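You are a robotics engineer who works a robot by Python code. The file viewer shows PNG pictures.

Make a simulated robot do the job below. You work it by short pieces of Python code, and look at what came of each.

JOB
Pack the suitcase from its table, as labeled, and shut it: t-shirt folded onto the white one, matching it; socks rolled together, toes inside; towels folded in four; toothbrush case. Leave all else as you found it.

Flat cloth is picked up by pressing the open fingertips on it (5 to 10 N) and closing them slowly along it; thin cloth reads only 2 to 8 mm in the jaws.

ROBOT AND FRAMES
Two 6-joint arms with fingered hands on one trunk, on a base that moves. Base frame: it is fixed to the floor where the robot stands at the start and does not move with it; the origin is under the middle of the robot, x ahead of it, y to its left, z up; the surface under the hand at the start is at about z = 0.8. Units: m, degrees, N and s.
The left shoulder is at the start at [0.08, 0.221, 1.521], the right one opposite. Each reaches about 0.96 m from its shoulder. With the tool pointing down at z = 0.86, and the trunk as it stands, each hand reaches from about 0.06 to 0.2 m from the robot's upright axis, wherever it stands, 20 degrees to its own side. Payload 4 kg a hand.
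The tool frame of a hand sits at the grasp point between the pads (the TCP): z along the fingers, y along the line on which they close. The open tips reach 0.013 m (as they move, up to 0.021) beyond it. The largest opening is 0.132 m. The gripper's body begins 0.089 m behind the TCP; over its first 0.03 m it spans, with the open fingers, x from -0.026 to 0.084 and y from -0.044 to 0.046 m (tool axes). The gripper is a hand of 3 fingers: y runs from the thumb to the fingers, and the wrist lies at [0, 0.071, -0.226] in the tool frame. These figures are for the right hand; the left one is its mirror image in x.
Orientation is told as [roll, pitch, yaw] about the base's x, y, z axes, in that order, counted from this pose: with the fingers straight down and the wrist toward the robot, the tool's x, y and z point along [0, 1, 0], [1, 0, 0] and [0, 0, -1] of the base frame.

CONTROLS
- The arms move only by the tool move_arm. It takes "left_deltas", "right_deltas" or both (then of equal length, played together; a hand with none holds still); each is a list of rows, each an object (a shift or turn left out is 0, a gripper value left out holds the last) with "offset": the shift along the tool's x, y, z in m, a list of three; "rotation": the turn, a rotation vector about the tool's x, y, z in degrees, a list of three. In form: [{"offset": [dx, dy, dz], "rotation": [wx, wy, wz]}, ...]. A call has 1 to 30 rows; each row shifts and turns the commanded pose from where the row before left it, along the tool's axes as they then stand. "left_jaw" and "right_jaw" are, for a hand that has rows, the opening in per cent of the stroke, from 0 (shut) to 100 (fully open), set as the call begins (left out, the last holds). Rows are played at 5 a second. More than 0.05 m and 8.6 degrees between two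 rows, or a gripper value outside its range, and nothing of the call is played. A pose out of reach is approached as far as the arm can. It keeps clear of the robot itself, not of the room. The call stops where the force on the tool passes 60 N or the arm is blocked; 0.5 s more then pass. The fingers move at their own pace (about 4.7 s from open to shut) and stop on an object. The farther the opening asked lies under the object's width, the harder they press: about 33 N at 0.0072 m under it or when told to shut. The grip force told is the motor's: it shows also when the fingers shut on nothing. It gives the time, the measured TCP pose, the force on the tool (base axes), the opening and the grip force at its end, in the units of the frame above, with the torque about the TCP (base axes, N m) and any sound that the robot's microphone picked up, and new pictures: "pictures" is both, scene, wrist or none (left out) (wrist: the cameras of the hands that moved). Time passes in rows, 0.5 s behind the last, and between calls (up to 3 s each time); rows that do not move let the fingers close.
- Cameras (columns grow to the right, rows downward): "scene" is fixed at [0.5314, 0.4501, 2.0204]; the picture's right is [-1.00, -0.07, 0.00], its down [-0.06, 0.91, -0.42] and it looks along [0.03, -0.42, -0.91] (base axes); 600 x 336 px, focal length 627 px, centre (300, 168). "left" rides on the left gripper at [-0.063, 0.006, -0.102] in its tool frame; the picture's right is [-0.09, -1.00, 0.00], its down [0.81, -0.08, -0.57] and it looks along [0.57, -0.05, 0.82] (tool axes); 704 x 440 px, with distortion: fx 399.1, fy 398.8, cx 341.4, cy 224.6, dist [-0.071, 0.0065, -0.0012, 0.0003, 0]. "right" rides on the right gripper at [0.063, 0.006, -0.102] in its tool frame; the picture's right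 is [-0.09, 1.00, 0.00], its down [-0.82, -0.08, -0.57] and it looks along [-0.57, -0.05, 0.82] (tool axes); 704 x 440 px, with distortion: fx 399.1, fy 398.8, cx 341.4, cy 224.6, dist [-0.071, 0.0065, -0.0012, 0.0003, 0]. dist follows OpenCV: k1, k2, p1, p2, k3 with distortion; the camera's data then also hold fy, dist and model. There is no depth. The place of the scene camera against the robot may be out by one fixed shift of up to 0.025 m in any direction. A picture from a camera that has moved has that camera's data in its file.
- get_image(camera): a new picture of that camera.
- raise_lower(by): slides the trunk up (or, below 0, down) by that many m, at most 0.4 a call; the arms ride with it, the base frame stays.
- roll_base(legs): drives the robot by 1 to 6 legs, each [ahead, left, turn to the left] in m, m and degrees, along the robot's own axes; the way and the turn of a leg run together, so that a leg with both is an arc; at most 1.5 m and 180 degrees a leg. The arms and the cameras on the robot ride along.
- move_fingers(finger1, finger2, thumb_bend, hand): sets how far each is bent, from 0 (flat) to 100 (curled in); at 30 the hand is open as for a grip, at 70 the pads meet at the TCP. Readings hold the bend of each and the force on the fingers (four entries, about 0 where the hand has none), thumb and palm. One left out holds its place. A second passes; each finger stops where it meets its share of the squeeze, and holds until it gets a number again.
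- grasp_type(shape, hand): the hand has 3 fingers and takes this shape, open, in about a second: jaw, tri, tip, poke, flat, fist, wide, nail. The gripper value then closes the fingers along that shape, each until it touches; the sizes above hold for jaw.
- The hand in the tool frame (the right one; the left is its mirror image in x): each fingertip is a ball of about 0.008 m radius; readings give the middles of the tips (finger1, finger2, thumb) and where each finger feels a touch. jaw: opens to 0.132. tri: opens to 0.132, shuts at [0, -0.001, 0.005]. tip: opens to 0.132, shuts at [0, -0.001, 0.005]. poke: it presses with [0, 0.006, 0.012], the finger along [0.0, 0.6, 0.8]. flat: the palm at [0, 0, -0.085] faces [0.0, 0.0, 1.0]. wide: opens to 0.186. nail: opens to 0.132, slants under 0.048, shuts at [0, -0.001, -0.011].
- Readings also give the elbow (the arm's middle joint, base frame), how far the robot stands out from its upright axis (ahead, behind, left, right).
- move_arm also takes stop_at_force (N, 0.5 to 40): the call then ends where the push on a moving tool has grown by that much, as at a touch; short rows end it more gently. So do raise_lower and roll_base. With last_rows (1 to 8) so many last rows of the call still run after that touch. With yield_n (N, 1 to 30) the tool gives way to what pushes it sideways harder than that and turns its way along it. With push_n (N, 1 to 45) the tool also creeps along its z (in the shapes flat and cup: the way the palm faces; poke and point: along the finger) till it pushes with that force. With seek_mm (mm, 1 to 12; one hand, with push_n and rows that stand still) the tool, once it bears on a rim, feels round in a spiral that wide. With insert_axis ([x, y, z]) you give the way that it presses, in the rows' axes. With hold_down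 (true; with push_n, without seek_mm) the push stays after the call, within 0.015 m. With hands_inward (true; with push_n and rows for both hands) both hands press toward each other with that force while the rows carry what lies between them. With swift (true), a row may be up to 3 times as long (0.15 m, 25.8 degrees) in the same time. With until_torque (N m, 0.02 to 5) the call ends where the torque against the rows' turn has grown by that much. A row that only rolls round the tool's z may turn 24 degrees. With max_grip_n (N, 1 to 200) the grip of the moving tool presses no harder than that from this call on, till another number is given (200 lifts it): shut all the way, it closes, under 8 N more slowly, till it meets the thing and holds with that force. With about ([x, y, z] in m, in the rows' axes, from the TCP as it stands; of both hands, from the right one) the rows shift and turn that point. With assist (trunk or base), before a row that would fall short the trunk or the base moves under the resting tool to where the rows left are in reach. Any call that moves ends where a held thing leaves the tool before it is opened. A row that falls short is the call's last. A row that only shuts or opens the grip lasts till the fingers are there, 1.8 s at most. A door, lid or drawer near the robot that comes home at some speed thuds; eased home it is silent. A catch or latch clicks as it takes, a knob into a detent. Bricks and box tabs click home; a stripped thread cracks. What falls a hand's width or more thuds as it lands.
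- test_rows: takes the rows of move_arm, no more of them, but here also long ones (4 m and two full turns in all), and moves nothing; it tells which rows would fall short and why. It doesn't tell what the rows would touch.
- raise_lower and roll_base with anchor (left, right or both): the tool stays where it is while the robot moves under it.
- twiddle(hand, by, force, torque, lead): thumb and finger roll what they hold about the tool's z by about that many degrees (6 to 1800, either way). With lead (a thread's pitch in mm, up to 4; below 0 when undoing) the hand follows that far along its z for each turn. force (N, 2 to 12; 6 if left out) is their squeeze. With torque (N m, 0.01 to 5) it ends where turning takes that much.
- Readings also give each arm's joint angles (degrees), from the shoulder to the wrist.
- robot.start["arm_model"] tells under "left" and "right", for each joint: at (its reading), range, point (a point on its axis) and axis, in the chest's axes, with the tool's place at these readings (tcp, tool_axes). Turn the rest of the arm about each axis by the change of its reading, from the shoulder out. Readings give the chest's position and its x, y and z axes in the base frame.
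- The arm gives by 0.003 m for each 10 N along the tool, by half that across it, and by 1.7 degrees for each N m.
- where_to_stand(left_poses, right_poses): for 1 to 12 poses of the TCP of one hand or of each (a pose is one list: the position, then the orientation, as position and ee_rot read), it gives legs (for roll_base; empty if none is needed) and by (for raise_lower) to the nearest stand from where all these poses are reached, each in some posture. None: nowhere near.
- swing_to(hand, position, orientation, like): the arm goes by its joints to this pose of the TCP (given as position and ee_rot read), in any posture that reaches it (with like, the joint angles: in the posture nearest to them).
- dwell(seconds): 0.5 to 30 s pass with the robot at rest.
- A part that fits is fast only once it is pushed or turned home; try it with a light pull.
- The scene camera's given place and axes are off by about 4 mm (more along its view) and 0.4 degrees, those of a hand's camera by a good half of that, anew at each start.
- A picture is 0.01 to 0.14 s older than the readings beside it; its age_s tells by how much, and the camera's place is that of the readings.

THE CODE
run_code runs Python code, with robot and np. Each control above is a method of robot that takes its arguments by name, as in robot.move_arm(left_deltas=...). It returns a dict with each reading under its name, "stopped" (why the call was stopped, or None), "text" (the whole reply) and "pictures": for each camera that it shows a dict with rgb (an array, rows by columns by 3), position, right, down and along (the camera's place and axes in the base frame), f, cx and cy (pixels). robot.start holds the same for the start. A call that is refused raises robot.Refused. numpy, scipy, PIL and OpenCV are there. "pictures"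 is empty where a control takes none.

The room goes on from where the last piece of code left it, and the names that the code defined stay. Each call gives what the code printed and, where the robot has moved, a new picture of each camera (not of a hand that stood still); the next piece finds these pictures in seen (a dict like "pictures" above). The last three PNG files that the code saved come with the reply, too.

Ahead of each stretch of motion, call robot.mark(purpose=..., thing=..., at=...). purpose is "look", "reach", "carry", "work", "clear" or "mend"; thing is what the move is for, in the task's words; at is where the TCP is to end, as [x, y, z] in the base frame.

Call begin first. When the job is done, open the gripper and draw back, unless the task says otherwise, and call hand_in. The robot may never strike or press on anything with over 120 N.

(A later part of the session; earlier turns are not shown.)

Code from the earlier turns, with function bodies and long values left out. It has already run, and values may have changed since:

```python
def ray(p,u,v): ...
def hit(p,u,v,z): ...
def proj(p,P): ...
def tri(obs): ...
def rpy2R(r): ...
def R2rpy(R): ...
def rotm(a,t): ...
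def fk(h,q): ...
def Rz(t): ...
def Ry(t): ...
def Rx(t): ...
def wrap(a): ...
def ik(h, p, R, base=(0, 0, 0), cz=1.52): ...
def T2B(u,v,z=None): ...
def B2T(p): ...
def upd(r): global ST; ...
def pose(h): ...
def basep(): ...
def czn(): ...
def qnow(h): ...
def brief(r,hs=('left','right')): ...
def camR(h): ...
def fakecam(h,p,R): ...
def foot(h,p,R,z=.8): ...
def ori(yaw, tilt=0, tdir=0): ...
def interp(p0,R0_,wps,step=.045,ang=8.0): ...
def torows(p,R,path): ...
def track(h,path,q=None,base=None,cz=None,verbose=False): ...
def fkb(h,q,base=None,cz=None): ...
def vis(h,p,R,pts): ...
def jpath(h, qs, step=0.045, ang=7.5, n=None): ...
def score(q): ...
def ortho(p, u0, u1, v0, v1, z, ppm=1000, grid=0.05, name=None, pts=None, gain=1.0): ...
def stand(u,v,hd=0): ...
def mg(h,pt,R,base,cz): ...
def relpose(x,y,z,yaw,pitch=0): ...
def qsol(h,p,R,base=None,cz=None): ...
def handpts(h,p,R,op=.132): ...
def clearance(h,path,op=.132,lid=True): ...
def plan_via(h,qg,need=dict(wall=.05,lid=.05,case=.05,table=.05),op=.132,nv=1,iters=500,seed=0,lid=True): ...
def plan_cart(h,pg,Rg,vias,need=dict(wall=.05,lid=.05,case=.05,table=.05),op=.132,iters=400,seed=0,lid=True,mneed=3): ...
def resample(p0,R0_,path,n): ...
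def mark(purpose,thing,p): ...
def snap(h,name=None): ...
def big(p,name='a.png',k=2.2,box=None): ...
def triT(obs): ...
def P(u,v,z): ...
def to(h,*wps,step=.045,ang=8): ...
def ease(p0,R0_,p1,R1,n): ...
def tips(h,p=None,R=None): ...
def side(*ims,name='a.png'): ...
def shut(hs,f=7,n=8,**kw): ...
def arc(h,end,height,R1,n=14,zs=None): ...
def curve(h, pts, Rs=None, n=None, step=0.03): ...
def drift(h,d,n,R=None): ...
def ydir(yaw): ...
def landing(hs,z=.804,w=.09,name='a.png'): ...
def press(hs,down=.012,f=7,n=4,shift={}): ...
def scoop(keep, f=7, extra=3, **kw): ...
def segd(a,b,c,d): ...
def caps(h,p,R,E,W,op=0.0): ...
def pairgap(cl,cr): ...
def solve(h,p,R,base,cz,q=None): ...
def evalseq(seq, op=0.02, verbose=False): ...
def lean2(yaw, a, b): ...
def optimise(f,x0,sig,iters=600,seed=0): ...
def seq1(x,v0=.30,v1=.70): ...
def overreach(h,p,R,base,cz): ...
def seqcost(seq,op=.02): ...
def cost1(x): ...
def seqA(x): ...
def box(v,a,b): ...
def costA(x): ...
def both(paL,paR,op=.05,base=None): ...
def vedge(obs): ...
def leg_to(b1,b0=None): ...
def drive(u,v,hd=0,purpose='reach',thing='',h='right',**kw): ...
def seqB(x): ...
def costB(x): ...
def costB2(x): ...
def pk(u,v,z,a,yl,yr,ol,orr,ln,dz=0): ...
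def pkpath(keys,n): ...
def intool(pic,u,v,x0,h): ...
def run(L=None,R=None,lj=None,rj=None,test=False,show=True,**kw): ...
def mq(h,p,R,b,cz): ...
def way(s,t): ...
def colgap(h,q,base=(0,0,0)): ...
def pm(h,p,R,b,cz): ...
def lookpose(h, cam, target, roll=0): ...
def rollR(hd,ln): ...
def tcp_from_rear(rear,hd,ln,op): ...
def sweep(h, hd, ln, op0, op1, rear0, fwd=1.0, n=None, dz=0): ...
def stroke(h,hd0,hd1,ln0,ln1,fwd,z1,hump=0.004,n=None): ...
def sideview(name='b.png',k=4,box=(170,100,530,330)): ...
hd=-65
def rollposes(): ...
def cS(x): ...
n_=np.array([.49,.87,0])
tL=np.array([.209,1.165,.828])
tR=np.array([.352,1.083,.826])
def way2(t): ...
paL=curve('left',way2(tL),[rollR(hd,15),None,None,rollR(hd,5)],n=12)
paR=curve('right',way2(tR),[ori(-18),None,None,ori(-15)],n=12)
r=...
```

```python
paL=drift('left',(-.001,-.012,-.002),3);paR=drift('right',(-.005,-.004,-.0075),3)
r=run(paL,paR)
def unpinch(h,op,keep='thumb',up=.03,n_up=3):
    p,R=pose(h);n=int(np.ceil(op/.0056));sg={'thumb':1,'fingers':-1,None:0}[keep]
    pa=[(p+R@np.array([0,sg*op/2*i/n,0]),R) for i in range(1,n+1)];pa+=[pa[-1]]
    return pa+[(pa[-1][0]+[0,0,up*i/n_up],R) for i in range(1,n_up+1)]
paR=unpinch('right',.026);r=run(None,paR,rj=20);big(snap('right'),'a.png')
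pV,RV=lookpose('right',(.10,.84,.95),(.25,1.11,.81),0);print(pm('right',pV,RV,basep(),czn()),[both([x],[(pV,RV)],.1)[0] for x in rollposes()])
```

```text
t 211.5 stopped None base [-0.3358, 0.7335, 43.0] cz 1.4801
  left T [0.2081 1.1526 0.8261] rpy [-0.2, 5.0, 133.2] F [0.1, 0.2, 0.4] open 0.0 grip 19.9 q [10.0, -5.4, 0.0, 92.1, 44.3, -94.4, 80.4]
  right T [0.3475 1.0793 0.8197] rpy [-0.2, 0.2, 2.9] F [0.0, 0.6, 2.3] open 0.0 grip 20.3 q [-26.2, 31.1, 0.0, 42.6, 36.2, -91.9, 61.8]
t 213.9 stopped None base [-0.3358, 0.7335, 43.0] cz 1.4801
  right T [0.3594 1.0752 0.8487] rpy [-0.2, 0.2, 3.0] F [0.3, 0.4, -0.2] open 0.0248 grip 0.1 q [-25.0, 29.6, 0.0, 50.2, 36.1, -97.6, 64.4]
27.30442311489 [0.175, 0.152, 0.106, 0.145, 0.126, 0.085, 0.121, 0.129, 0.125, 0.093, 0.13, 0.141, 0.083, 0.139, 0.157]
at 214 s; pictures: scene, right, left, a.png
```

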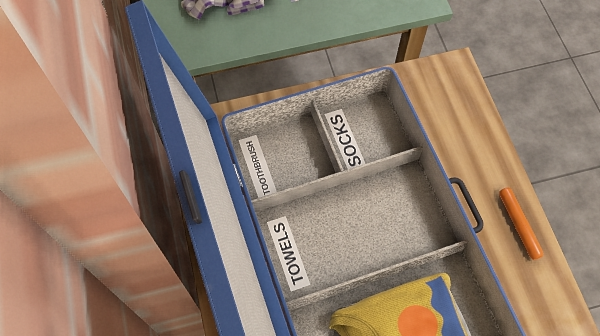

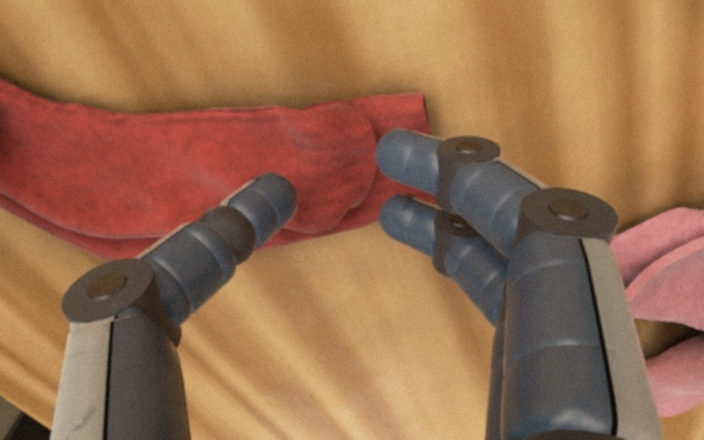

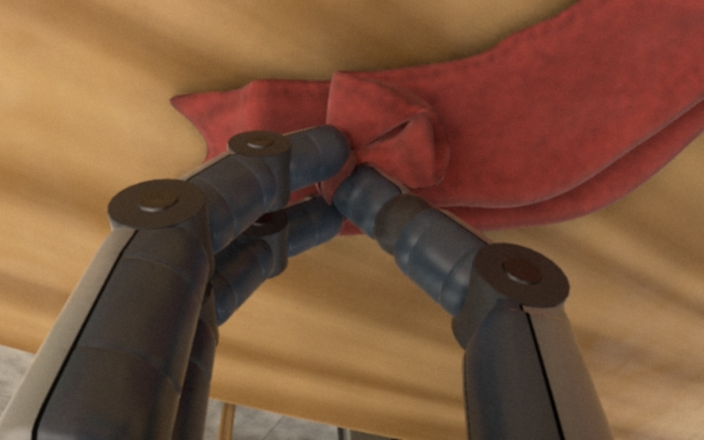

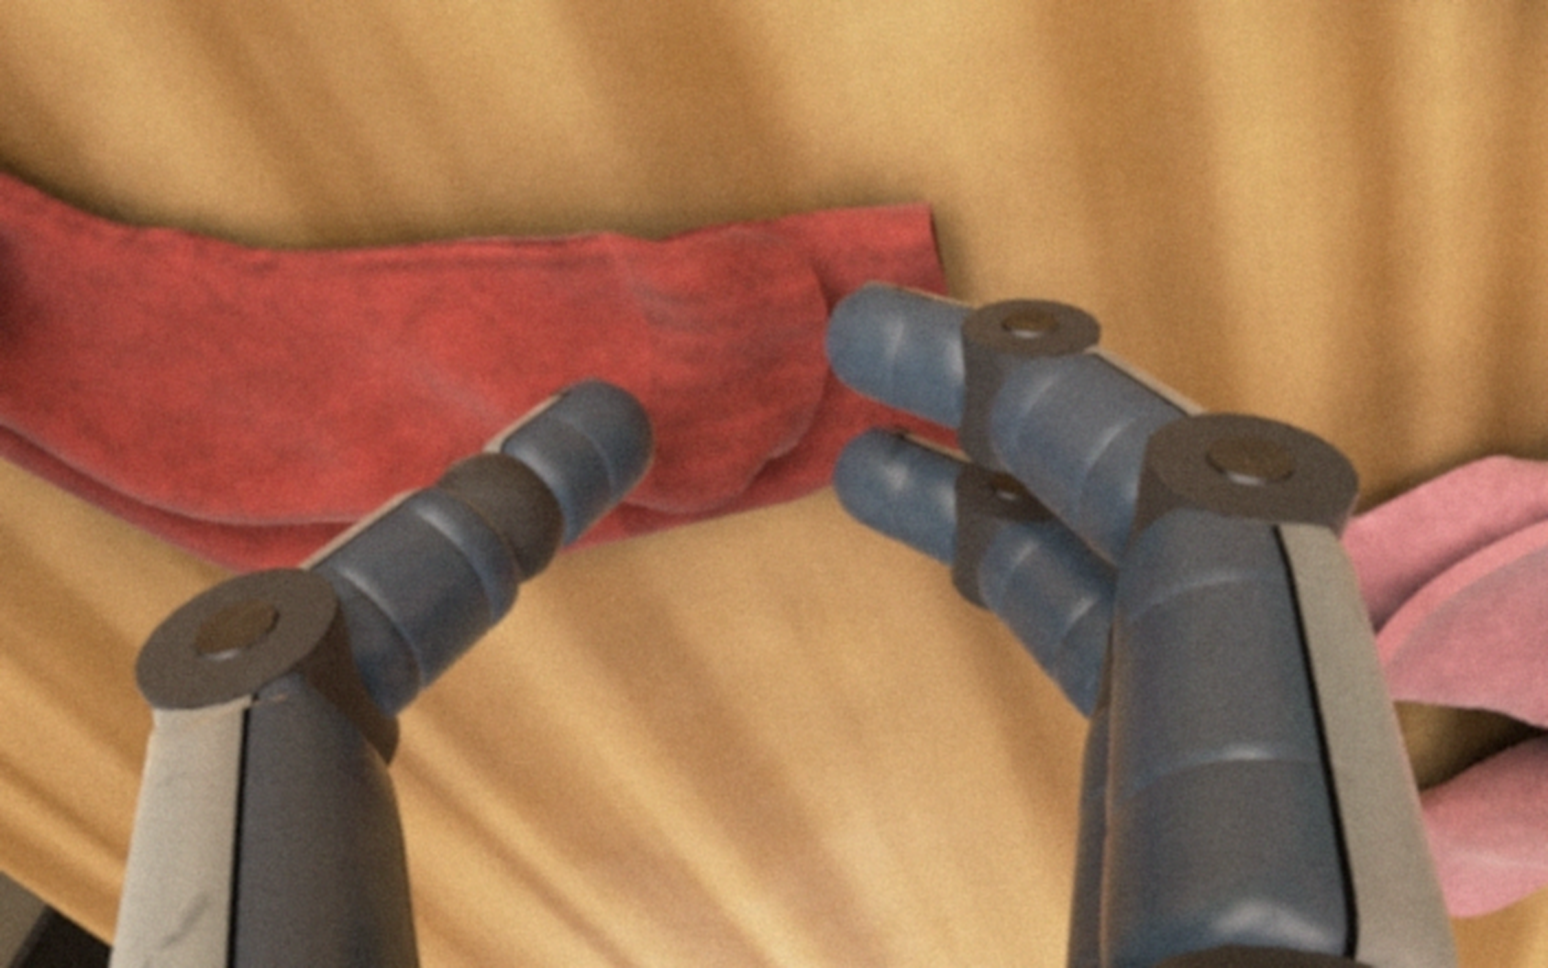

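```python
paR=curve('right',[(.33,1.02,.90),tuple(B2T(pV))],[ori(-20,25,60),RV],n=14);print(track('right',paR),both([pose('left')]*14,paR,.1),clearance('right',paR,.1))
mark('clear','socks',pV);r=run(None,paR,rj=100);VB=(200,120,500,300);sideview('a.png',5,VB)
d3=np.array([*ydir(hd),0]);e3=np.array([*ydir(hd+90),0])
paL=unpinch('left',.022,'fingers',0,0);p1=B2T(paL[-1][0])
paL+=interp(*paL[-1],[(P(*(p1+d3*.018+e3*.006+[0,0,.004])),None,.007),(P(*(p1+d3*.04+e3*.008+[0,0,.006])),None,.008),(P(*(p1+d3*.04+e3*.008+[0,0,.04])),None,.015)])
mark('work','socks',paL[-1][0]);r=run(paL,None,lj=20);sideview('b.png',5,VB)
```

```text
{'margin': np.float64(15.9), 'jump': np.float64(18.8), 'umax': np.float64(0.468), 'q': array([-41., -28.,  76., 137., -57., -70.])} [0.012, 0.017, 0.023, 0.026, 0.029, 0.036, 0.045, 0.056, 0.069, 0.083, 0.098, 0.114, 0.131, 0.138] {'wall': 0.332, 'lid': 0.551, 'case': 0.433, 'table': 0.012}
t 217.4 stopped None base [-0.3358, 0.7335, 43.0] cz 1.4801
  right T [0.1548 0.9366 0.9055] rpy [100.7, -5.5, -11.7] F [0.0, -1.7, -1.0] open 0.1318 grip 0.2 q [-39.6, -28.4, 0.0, 75.3, 135.7, -58.0, -70.4]
t 220.6 stopped None base [-0.3358, 0.7335, 43.0] cz 1.4801
  left T [0.2366 1.1094 0.8669] rpy [-0.3, 4.9, 133.2] F [0.3, -0.1, -0.6] open 0.0285 grip 0.1 q [1.5, -5.4, 0.0, 98.9, 45.0, -93.3, 91.2]
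at 221 s; pictures: scene, right, left, a.png, b.png
```

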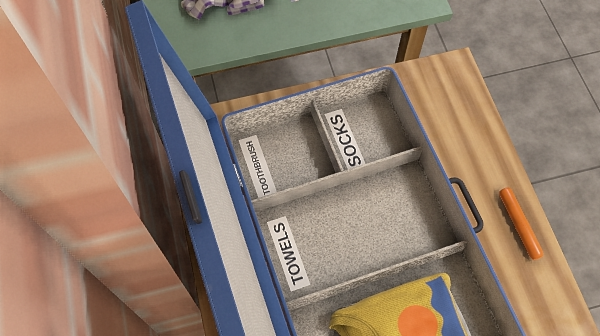

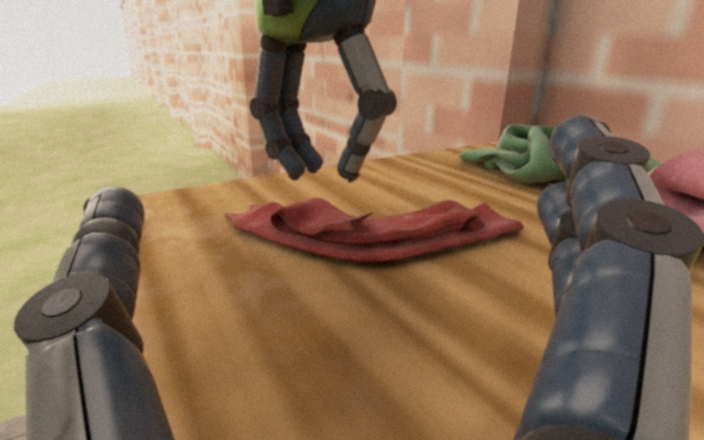

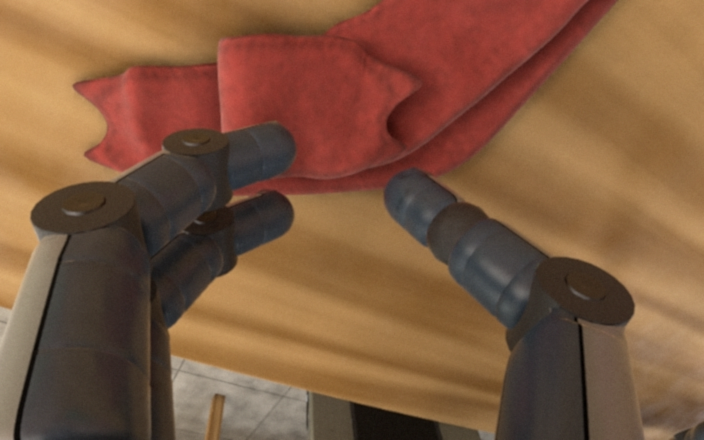

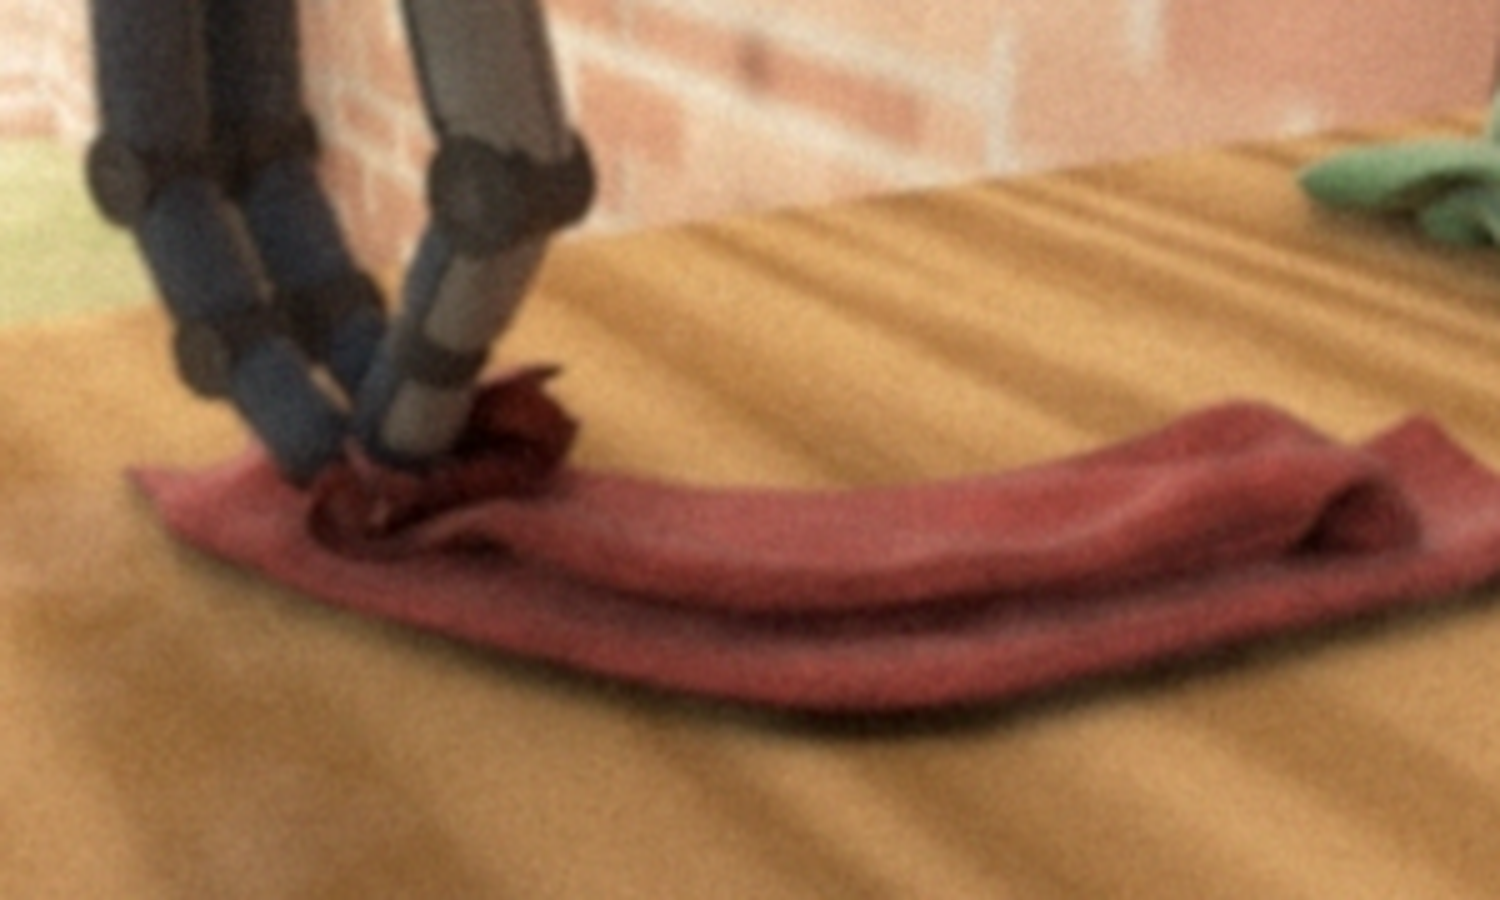

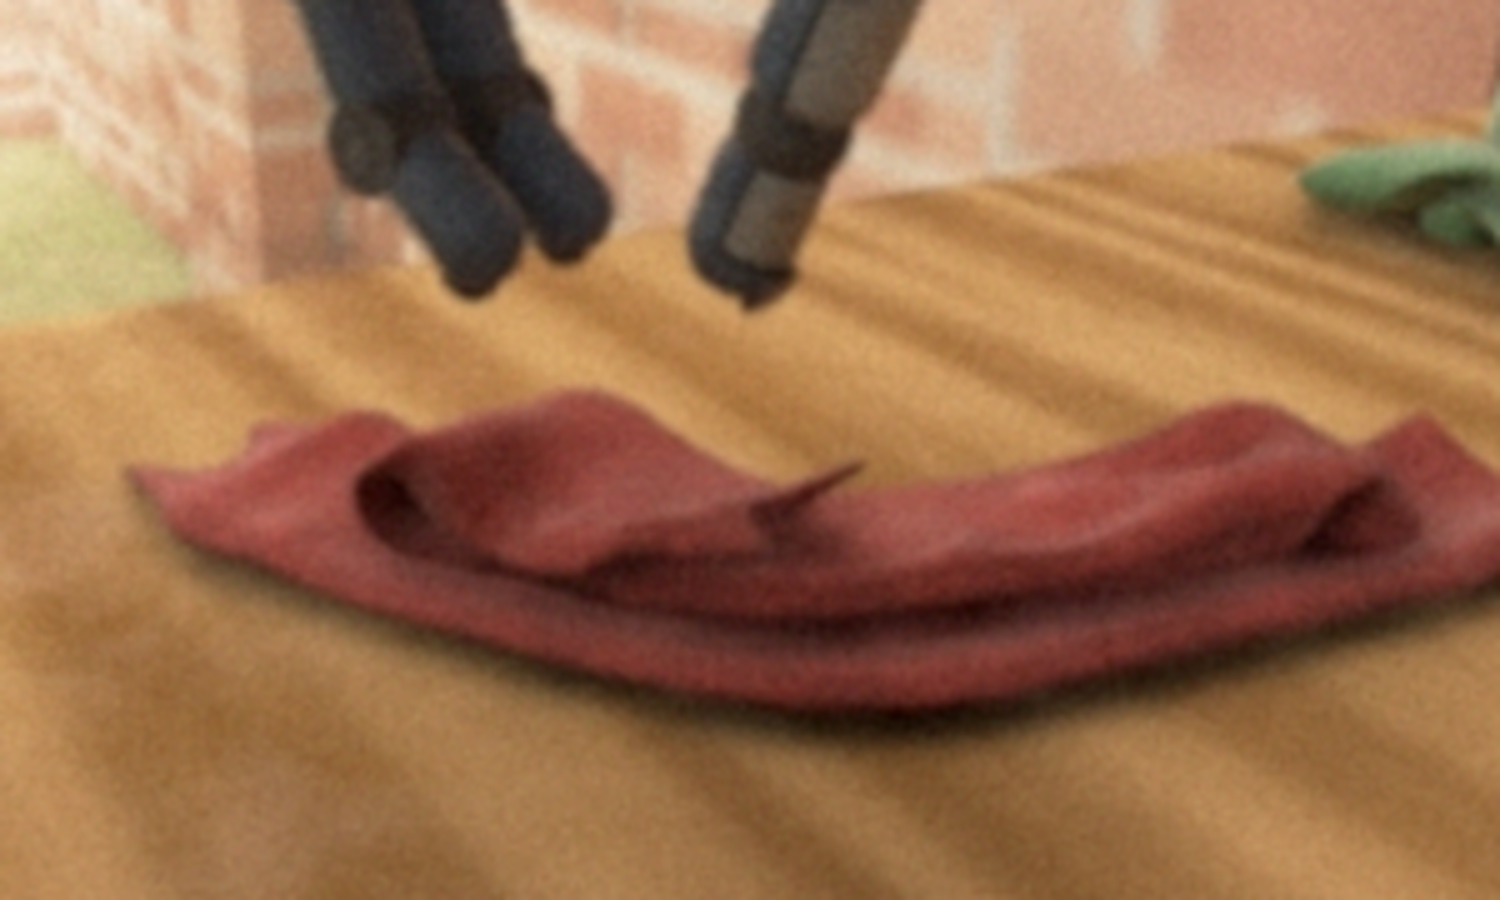

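```python
pl=snap('left');print([B2T(hit(pl,*uv,.803)).round(4) for uv in[(73,85),(84,153),(106,122)]],[B2T(hit(pl,*uv,.816)).round(4) for uv in[(218,40),(222,130),(420,86),(404,150)]])
ortho(pl,.16,.34,1.04,1.24,.81,4000,grid=.02,name='a.png')
```

```text
[array([0.2036, 1.2075, 0.803 ]), array([0.1753, 1.1976, 0.803 ]), array([0.194 , 1.1922, 0.803 ])] [array([0.2496, 1.1614, 0.816 ]), array([0.2188, 1.148 , 0.816 ]), array([0.2711, 1.0884, 0.816 ]), array([0.246 , 1.0783, 0.816 ])]
at 221 s; pictures: a.png
```

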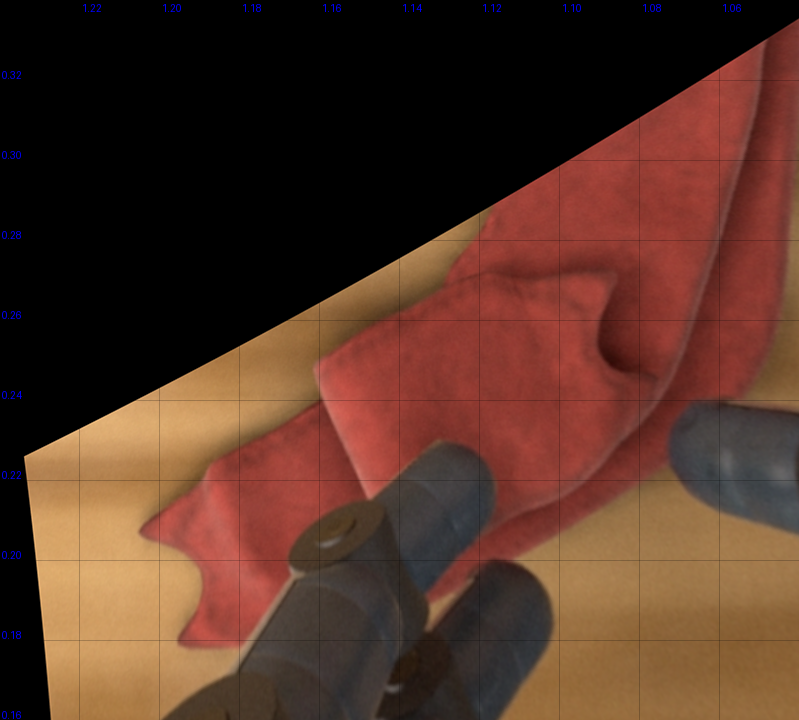

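```python
p,R=tcp_from_rear((.1925,1.195,.822),hd,6,.021);t=B2T(p)
pa=curve('left',[t+[0,0,.03]+d3*.01,t],[R,R],n=6)
mark('reach','socks',p);r=run(pa,None,lj=16,show=False);r=press(['left'],down=.008,f=6);print(tips('left'))
r=scoop({'left':'thumb'},f=6,max_grip_n=20,extra=4);sideview('a.png',5,VB)
t=B2T(pose('left')[0]);pa=curve('left',[t+d3*.004+[0,0,.016],t+d3*.025+[0,0,.03],t+d3*.055+e3*.002+[0,0,.028]],[rollR(hd,-5),rollR(hd,-25),rollR(hd,-40)],n=8)
mark('work','socks',pa[-1][0]);r=run(pa,None);print(r['left_fingertips']);sideview('b.png',5,VB)
```

```text
t 224.2 stopped None base [-0.3358, 0.7335, 43.0] cz 1.4801
  left T [0.201  1.1774 0.8165] rpy [0.2, 5.6, 133.3] F [-1.4, 0.3, 7.1] open 0.0205 grip 0.1 q [14.3, -3.0, 0.0, 87.7, 44.1, -96.5, 76.3]
[[0.2044 1.1987 0.8102]
 [0.1829 1.1878 0.8105]
 [0.209  1.1599 0.8142]]
t 226.1 stopped None base [-0.3358, 0.7335, 43.0] cz 1.4801
  left T [0.2056 1.1676 0.8161] rpy [0.3, 5.8, 133.2] F [0.0, 1.6, 3.2] open 0.0 grip 20.0 q [12.7, -3.3, 0.0, 87.9, 44.6, -95.5, 77.4]
   [[-0.0118, 0.0054, 0.0045], [0.0121, 0.0049, 0.0051], [0.0002, -0.0054, 0.0048]]
t 228.7 stopped None base [-0.3358, 0.7335, 43.0] cz 1.4801
  left T [0.2307 1.1182 0.8426] rpy [0.1, -39.8, 133.1] F [-1.0, 0.2, -0.5] open 0.0 grip 20.1 q [-24.9, 0.2, 0.0, 88.8, 0.2, -89.0, 114.9]
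[[-0.0117, 0.0034, 0.0042], [0.0121, 0.0049, 0.0051], [0.0003, -0.0052, 0.0036]]
at 229 s; pictures: scene, left, a.png, b.png
```

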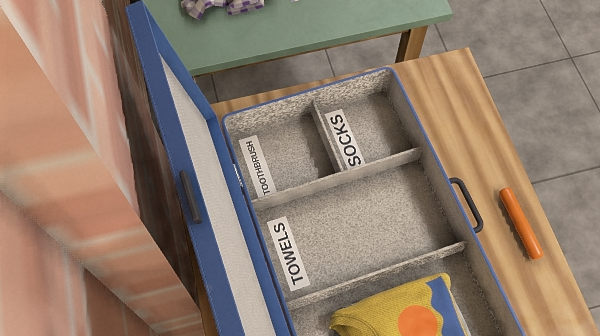

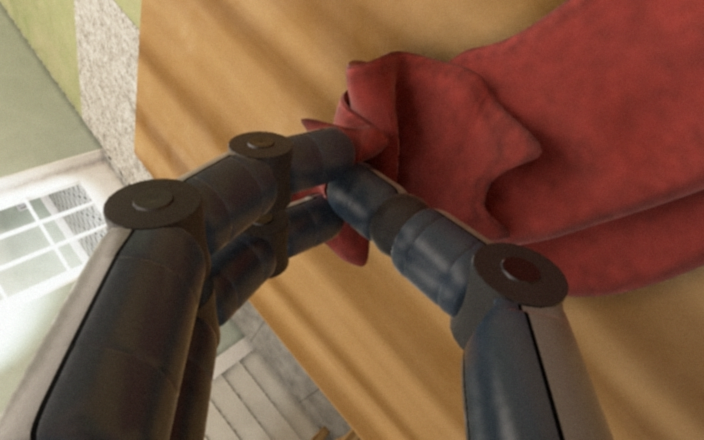

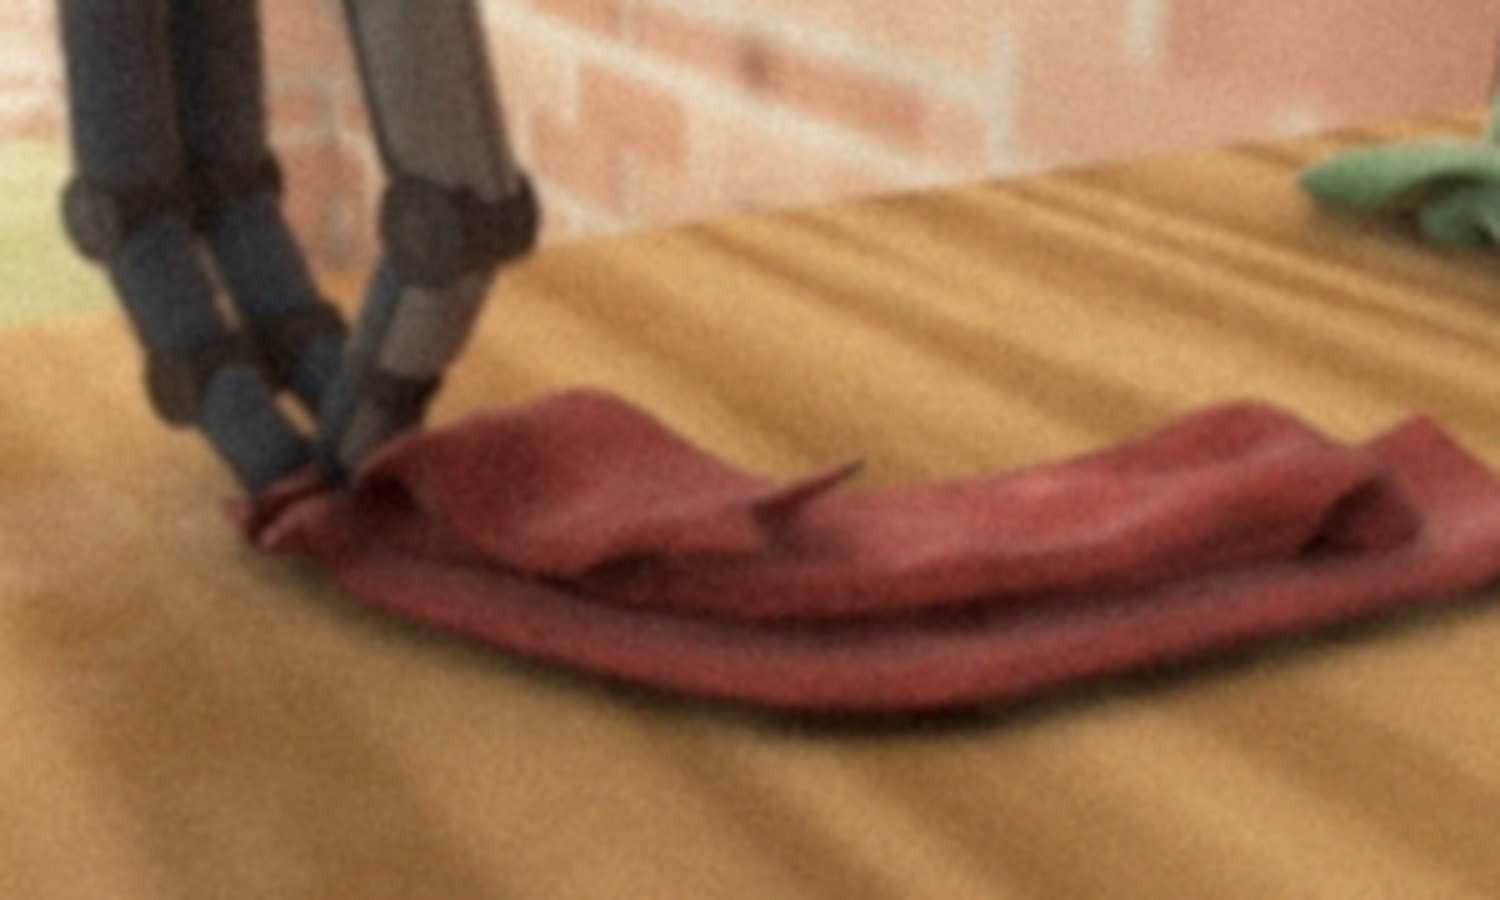

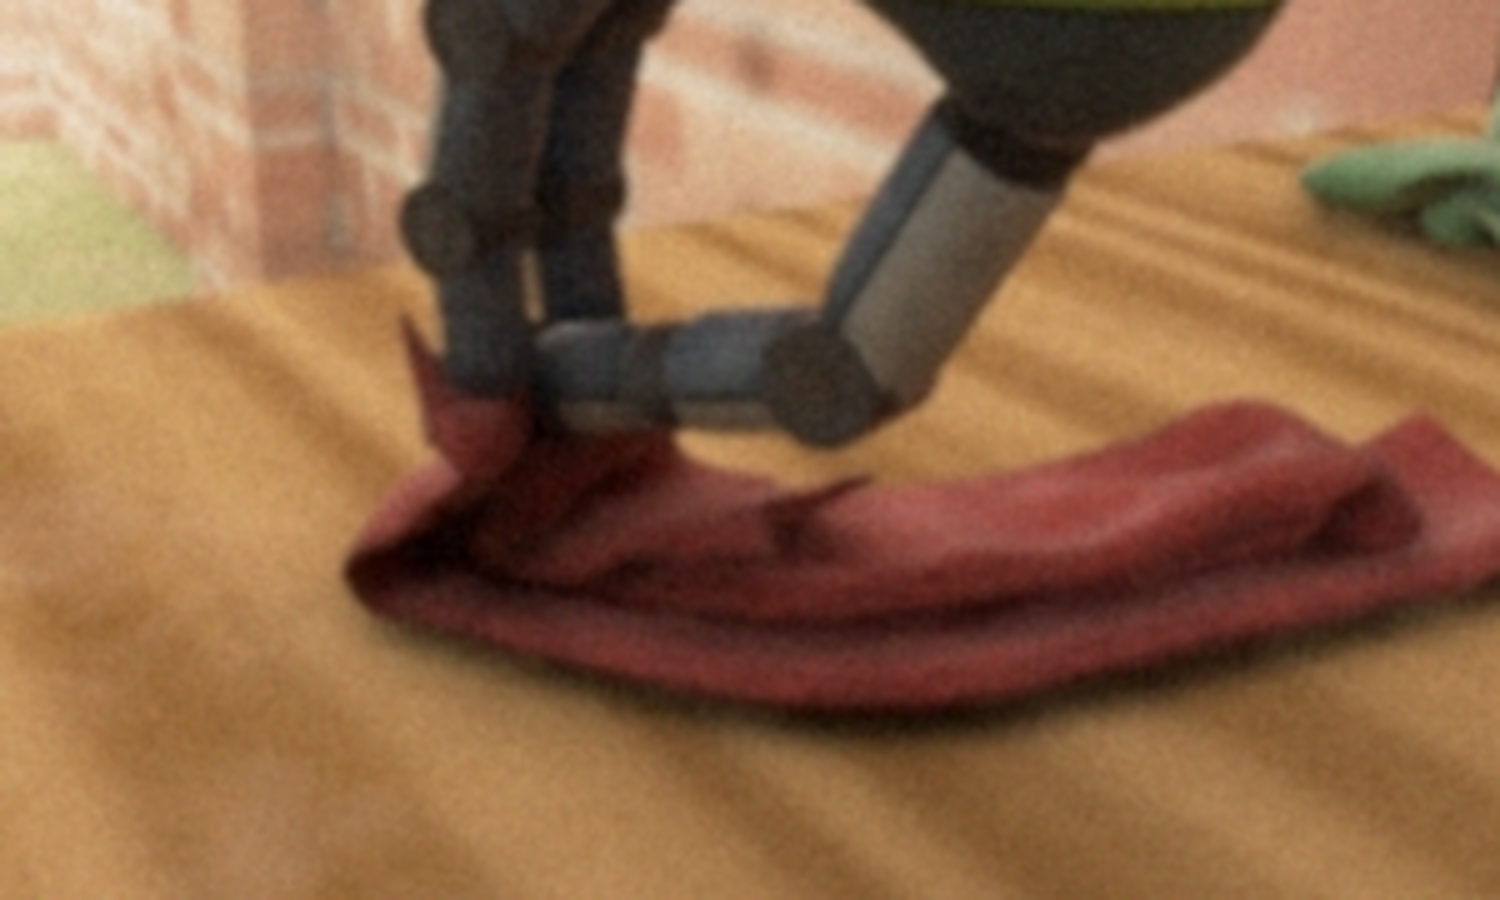

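```python
t=B2T(pose('left')[0]);pa=curve('left',[t+d3*.012+e3*.003+[0,0,-.002],t+d3*.018+e3*.004+[0,0,-.008]],[rollR(hd,-32),rollR(hd,-22)],n=4)
r=run(pa,None,show=False);sideview('a.png',5,VB)
pa=drift('left',d3*.004+[0,0,.008],4);t=B2T(pa[-1][0]);pa+=ease(*pa[-1],P(*(t+[0,0,.035]-d3*.02)),rollR(hd,5),5)
r=run(pa,None,lj=40);sideview('b.png',5,VB)
```

```text
t 233.4 stopped None base [-0.3358, 0.7335, 43.0] cz 1.4801
  left T [0.2345 1.119  0.8773] rpy [-0.2, 4.9, 133.1] F [0.6, 0.7, -0.7] open 0.0533 grip 0.0 q [3.0, -5.1, 0.0, 100.3, 45.1, -95.7, 91.4]
at 233 s; pictures: scene, left, a.png, b.png
```

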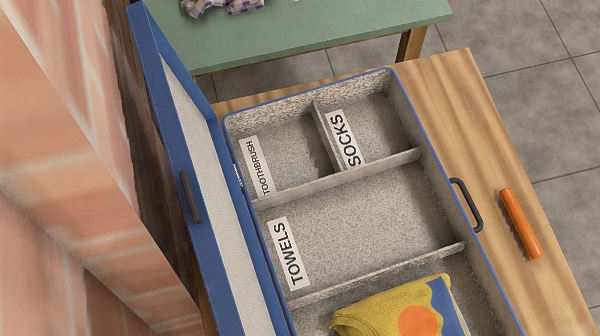

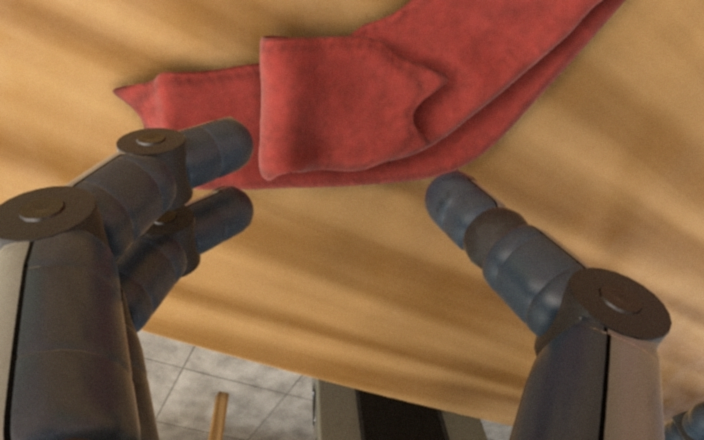

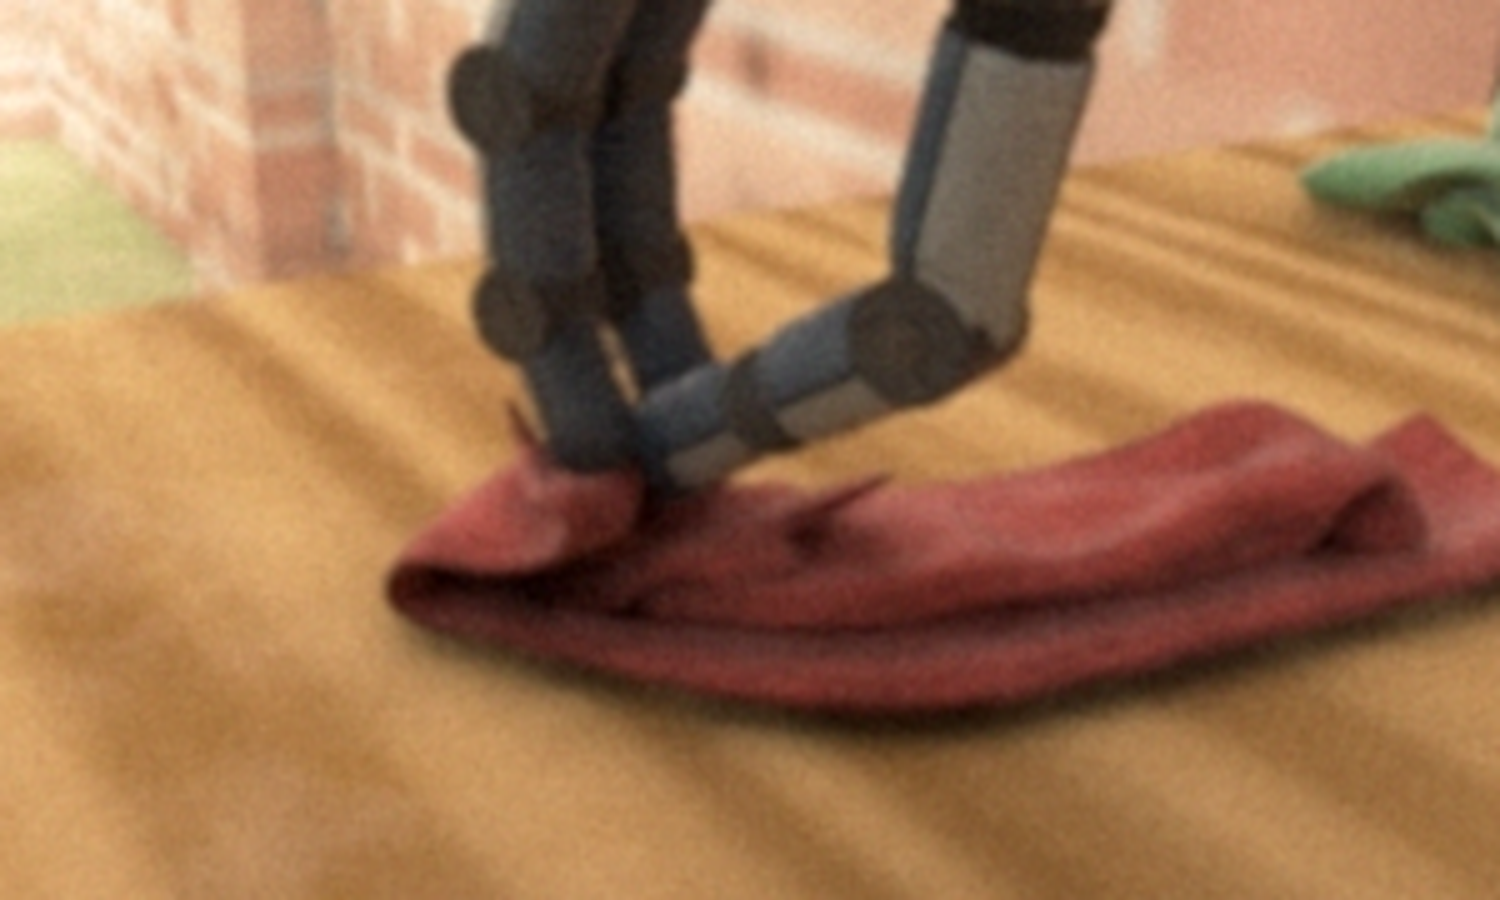

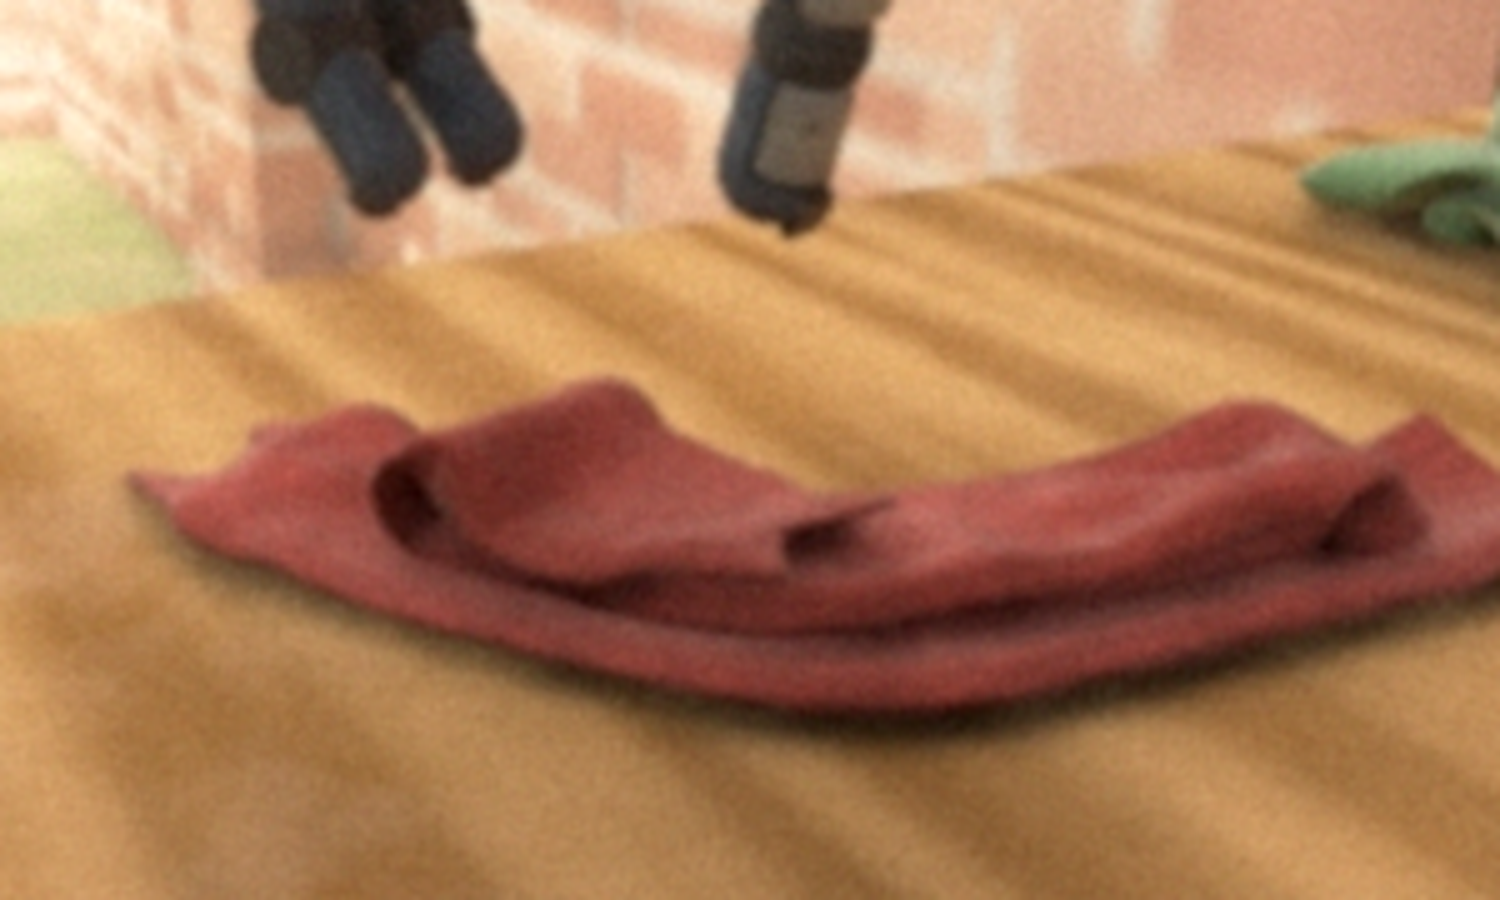

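```python
pl=snap('left');h1=B2T(hit(pl,113,91,.803));print(h1)
p,R=tcp_from_rear((.1935,1.194,.822),hd,6,.021);t=B2T(p)
pa=curve('left',[t+[0,0,.03]+d3*.01,t],[R,R],n=7)
mark('mend','socks',p);r=run(pa,None,lj=16,show=False);r=press(['left'],down=.008,f=6)
r=scoop({'left':'thumb'},f=6,max_grip_n=20,extra=4)
t=B2T(pose('left')[0]);pa=curve('left',[t+d3*.004+[0,0,.018],t+d3*.03+e3*.002+[0,0,.042],t+d3*.07+e3*.008+[0,0,.042],t+d3*.105+e3*.014+[0,0,.021]],[rollR(hd,-5),rollR(hd,-25),rollR(hd+4,-40),rollR(hd+8,-40)],n=11)
mark('work','socks',pa[-1][0]);r=run(pa,None);print(r['left_fingertips']);sideview('b.png',5,VB)
```

```text
[0.2013 1.205  0.803 ]
t 237.3 stopped None base [-0.3358, 0.7335, 43.0] cz 1.4801
  left T [0.2013 1.1768 0.8164] rpy [-0.2, 5.7, 133.3] F [-0.5, 0.8, 5.8] open 0.0229 grip 0.0 q [14.3, -3.2, 0.0, 87.9, 44.3, -96.2, 76.0]
t 239.3 stopped None base [-0.3358, 0.7335, 43.0] cz 1.4801
  left T [0.2067 1.1659 0.816 ] rpy [-0.1, 5.9, 133.2] F [-0.4, 1.2, 4.5] open 0.0 grip 20.6 q [12.5, -3.5, 0.0, 88.1, 44.7, -95.0, 77.2]
   [[-0.0122, 0.0044, 0.0048], [0.0123, 0.0037, 0.0059], [-0.0004, -0.0059, 0.0051]]
t 242.1 stopped None base [-0.3358, 0.7335, 43.0] cz 1.48
  left T [0.2633 1.0764 0.8355] rpy [0.4, -40.1, 141.4] F [-1.1, 0.7, 0.0] open 0.0 grip 20.1 q [-29.7, 7.8, 0.0, 78.5, 0.1, -86.6, 128.2]
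[[-0.0122, 0.0044, 0.0048], [0.0123, 0.0037, 0.0059], [-0.0004, -0.0059, 0.0051]]
at 242 s; pictures: scene, left, b.png
```

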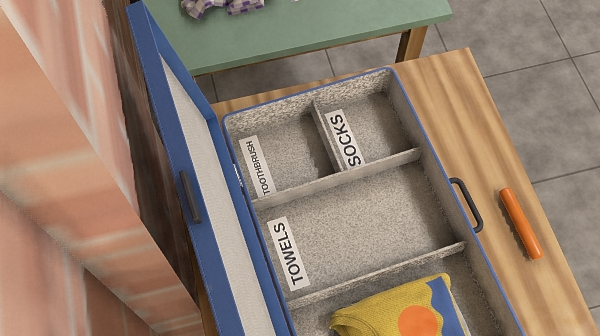

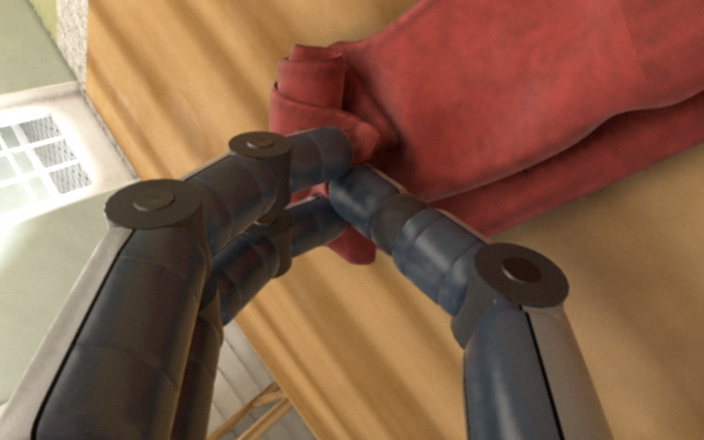

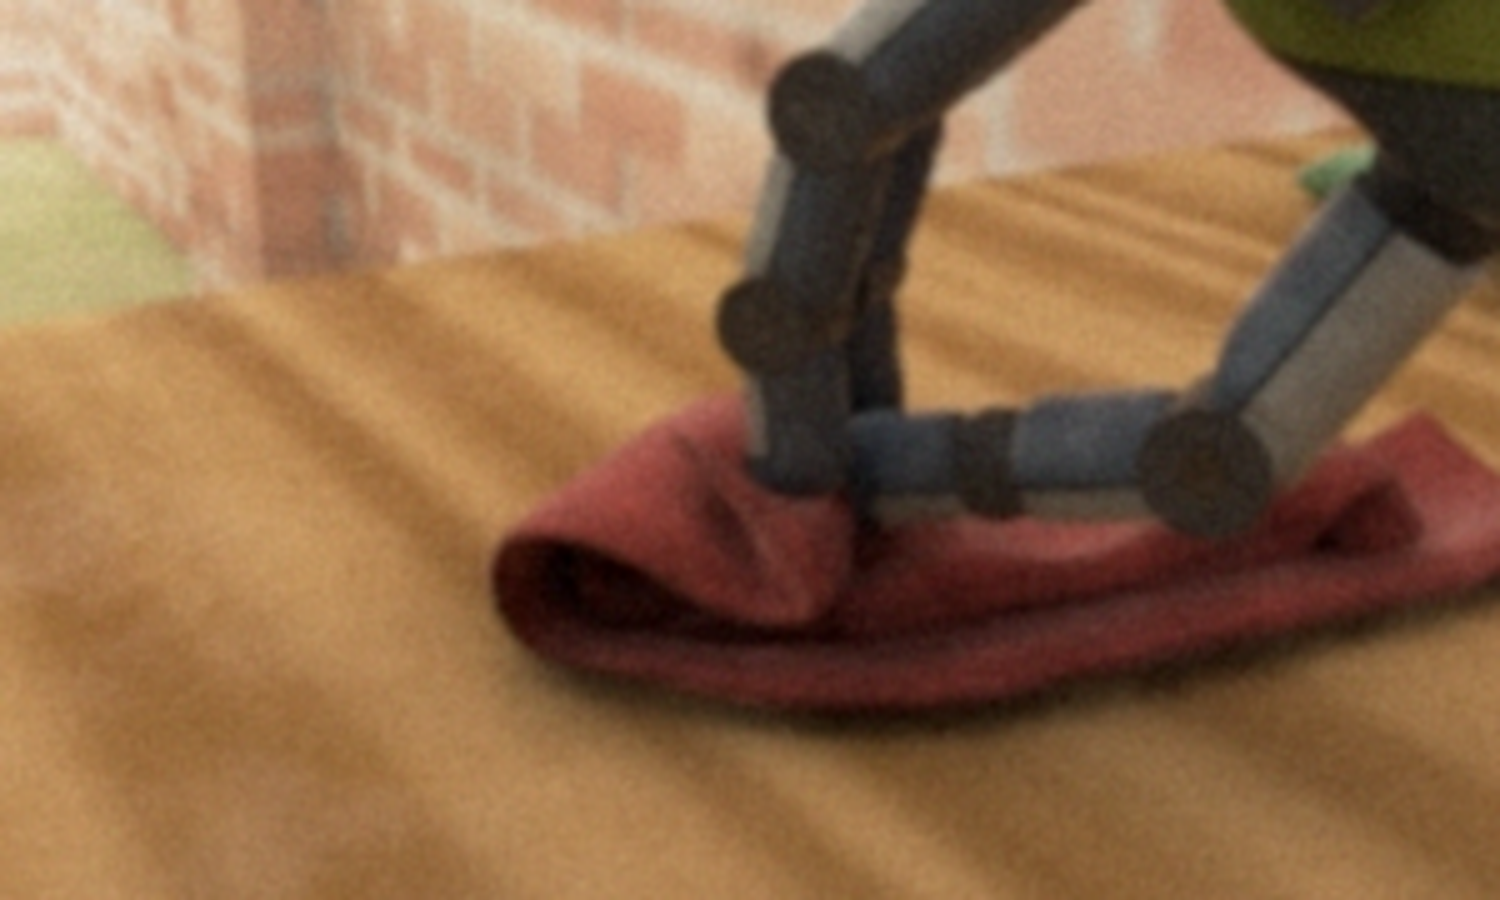

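```python
print(VB)
sideview('b.png',5,VB)
pl=snap('left','l.png')
print(B2T(pose('left')[0]), tips('left'))
```

```text
(200, 120, 500, 300)
[0.2633 1.0764 0.8355] [[0.2699 1.0885 0.8346]
 [0.2493 1.0752 0.8334]
 [0.2643 1.0756 0.8278]]
at 242 s; pictures: b.png
```

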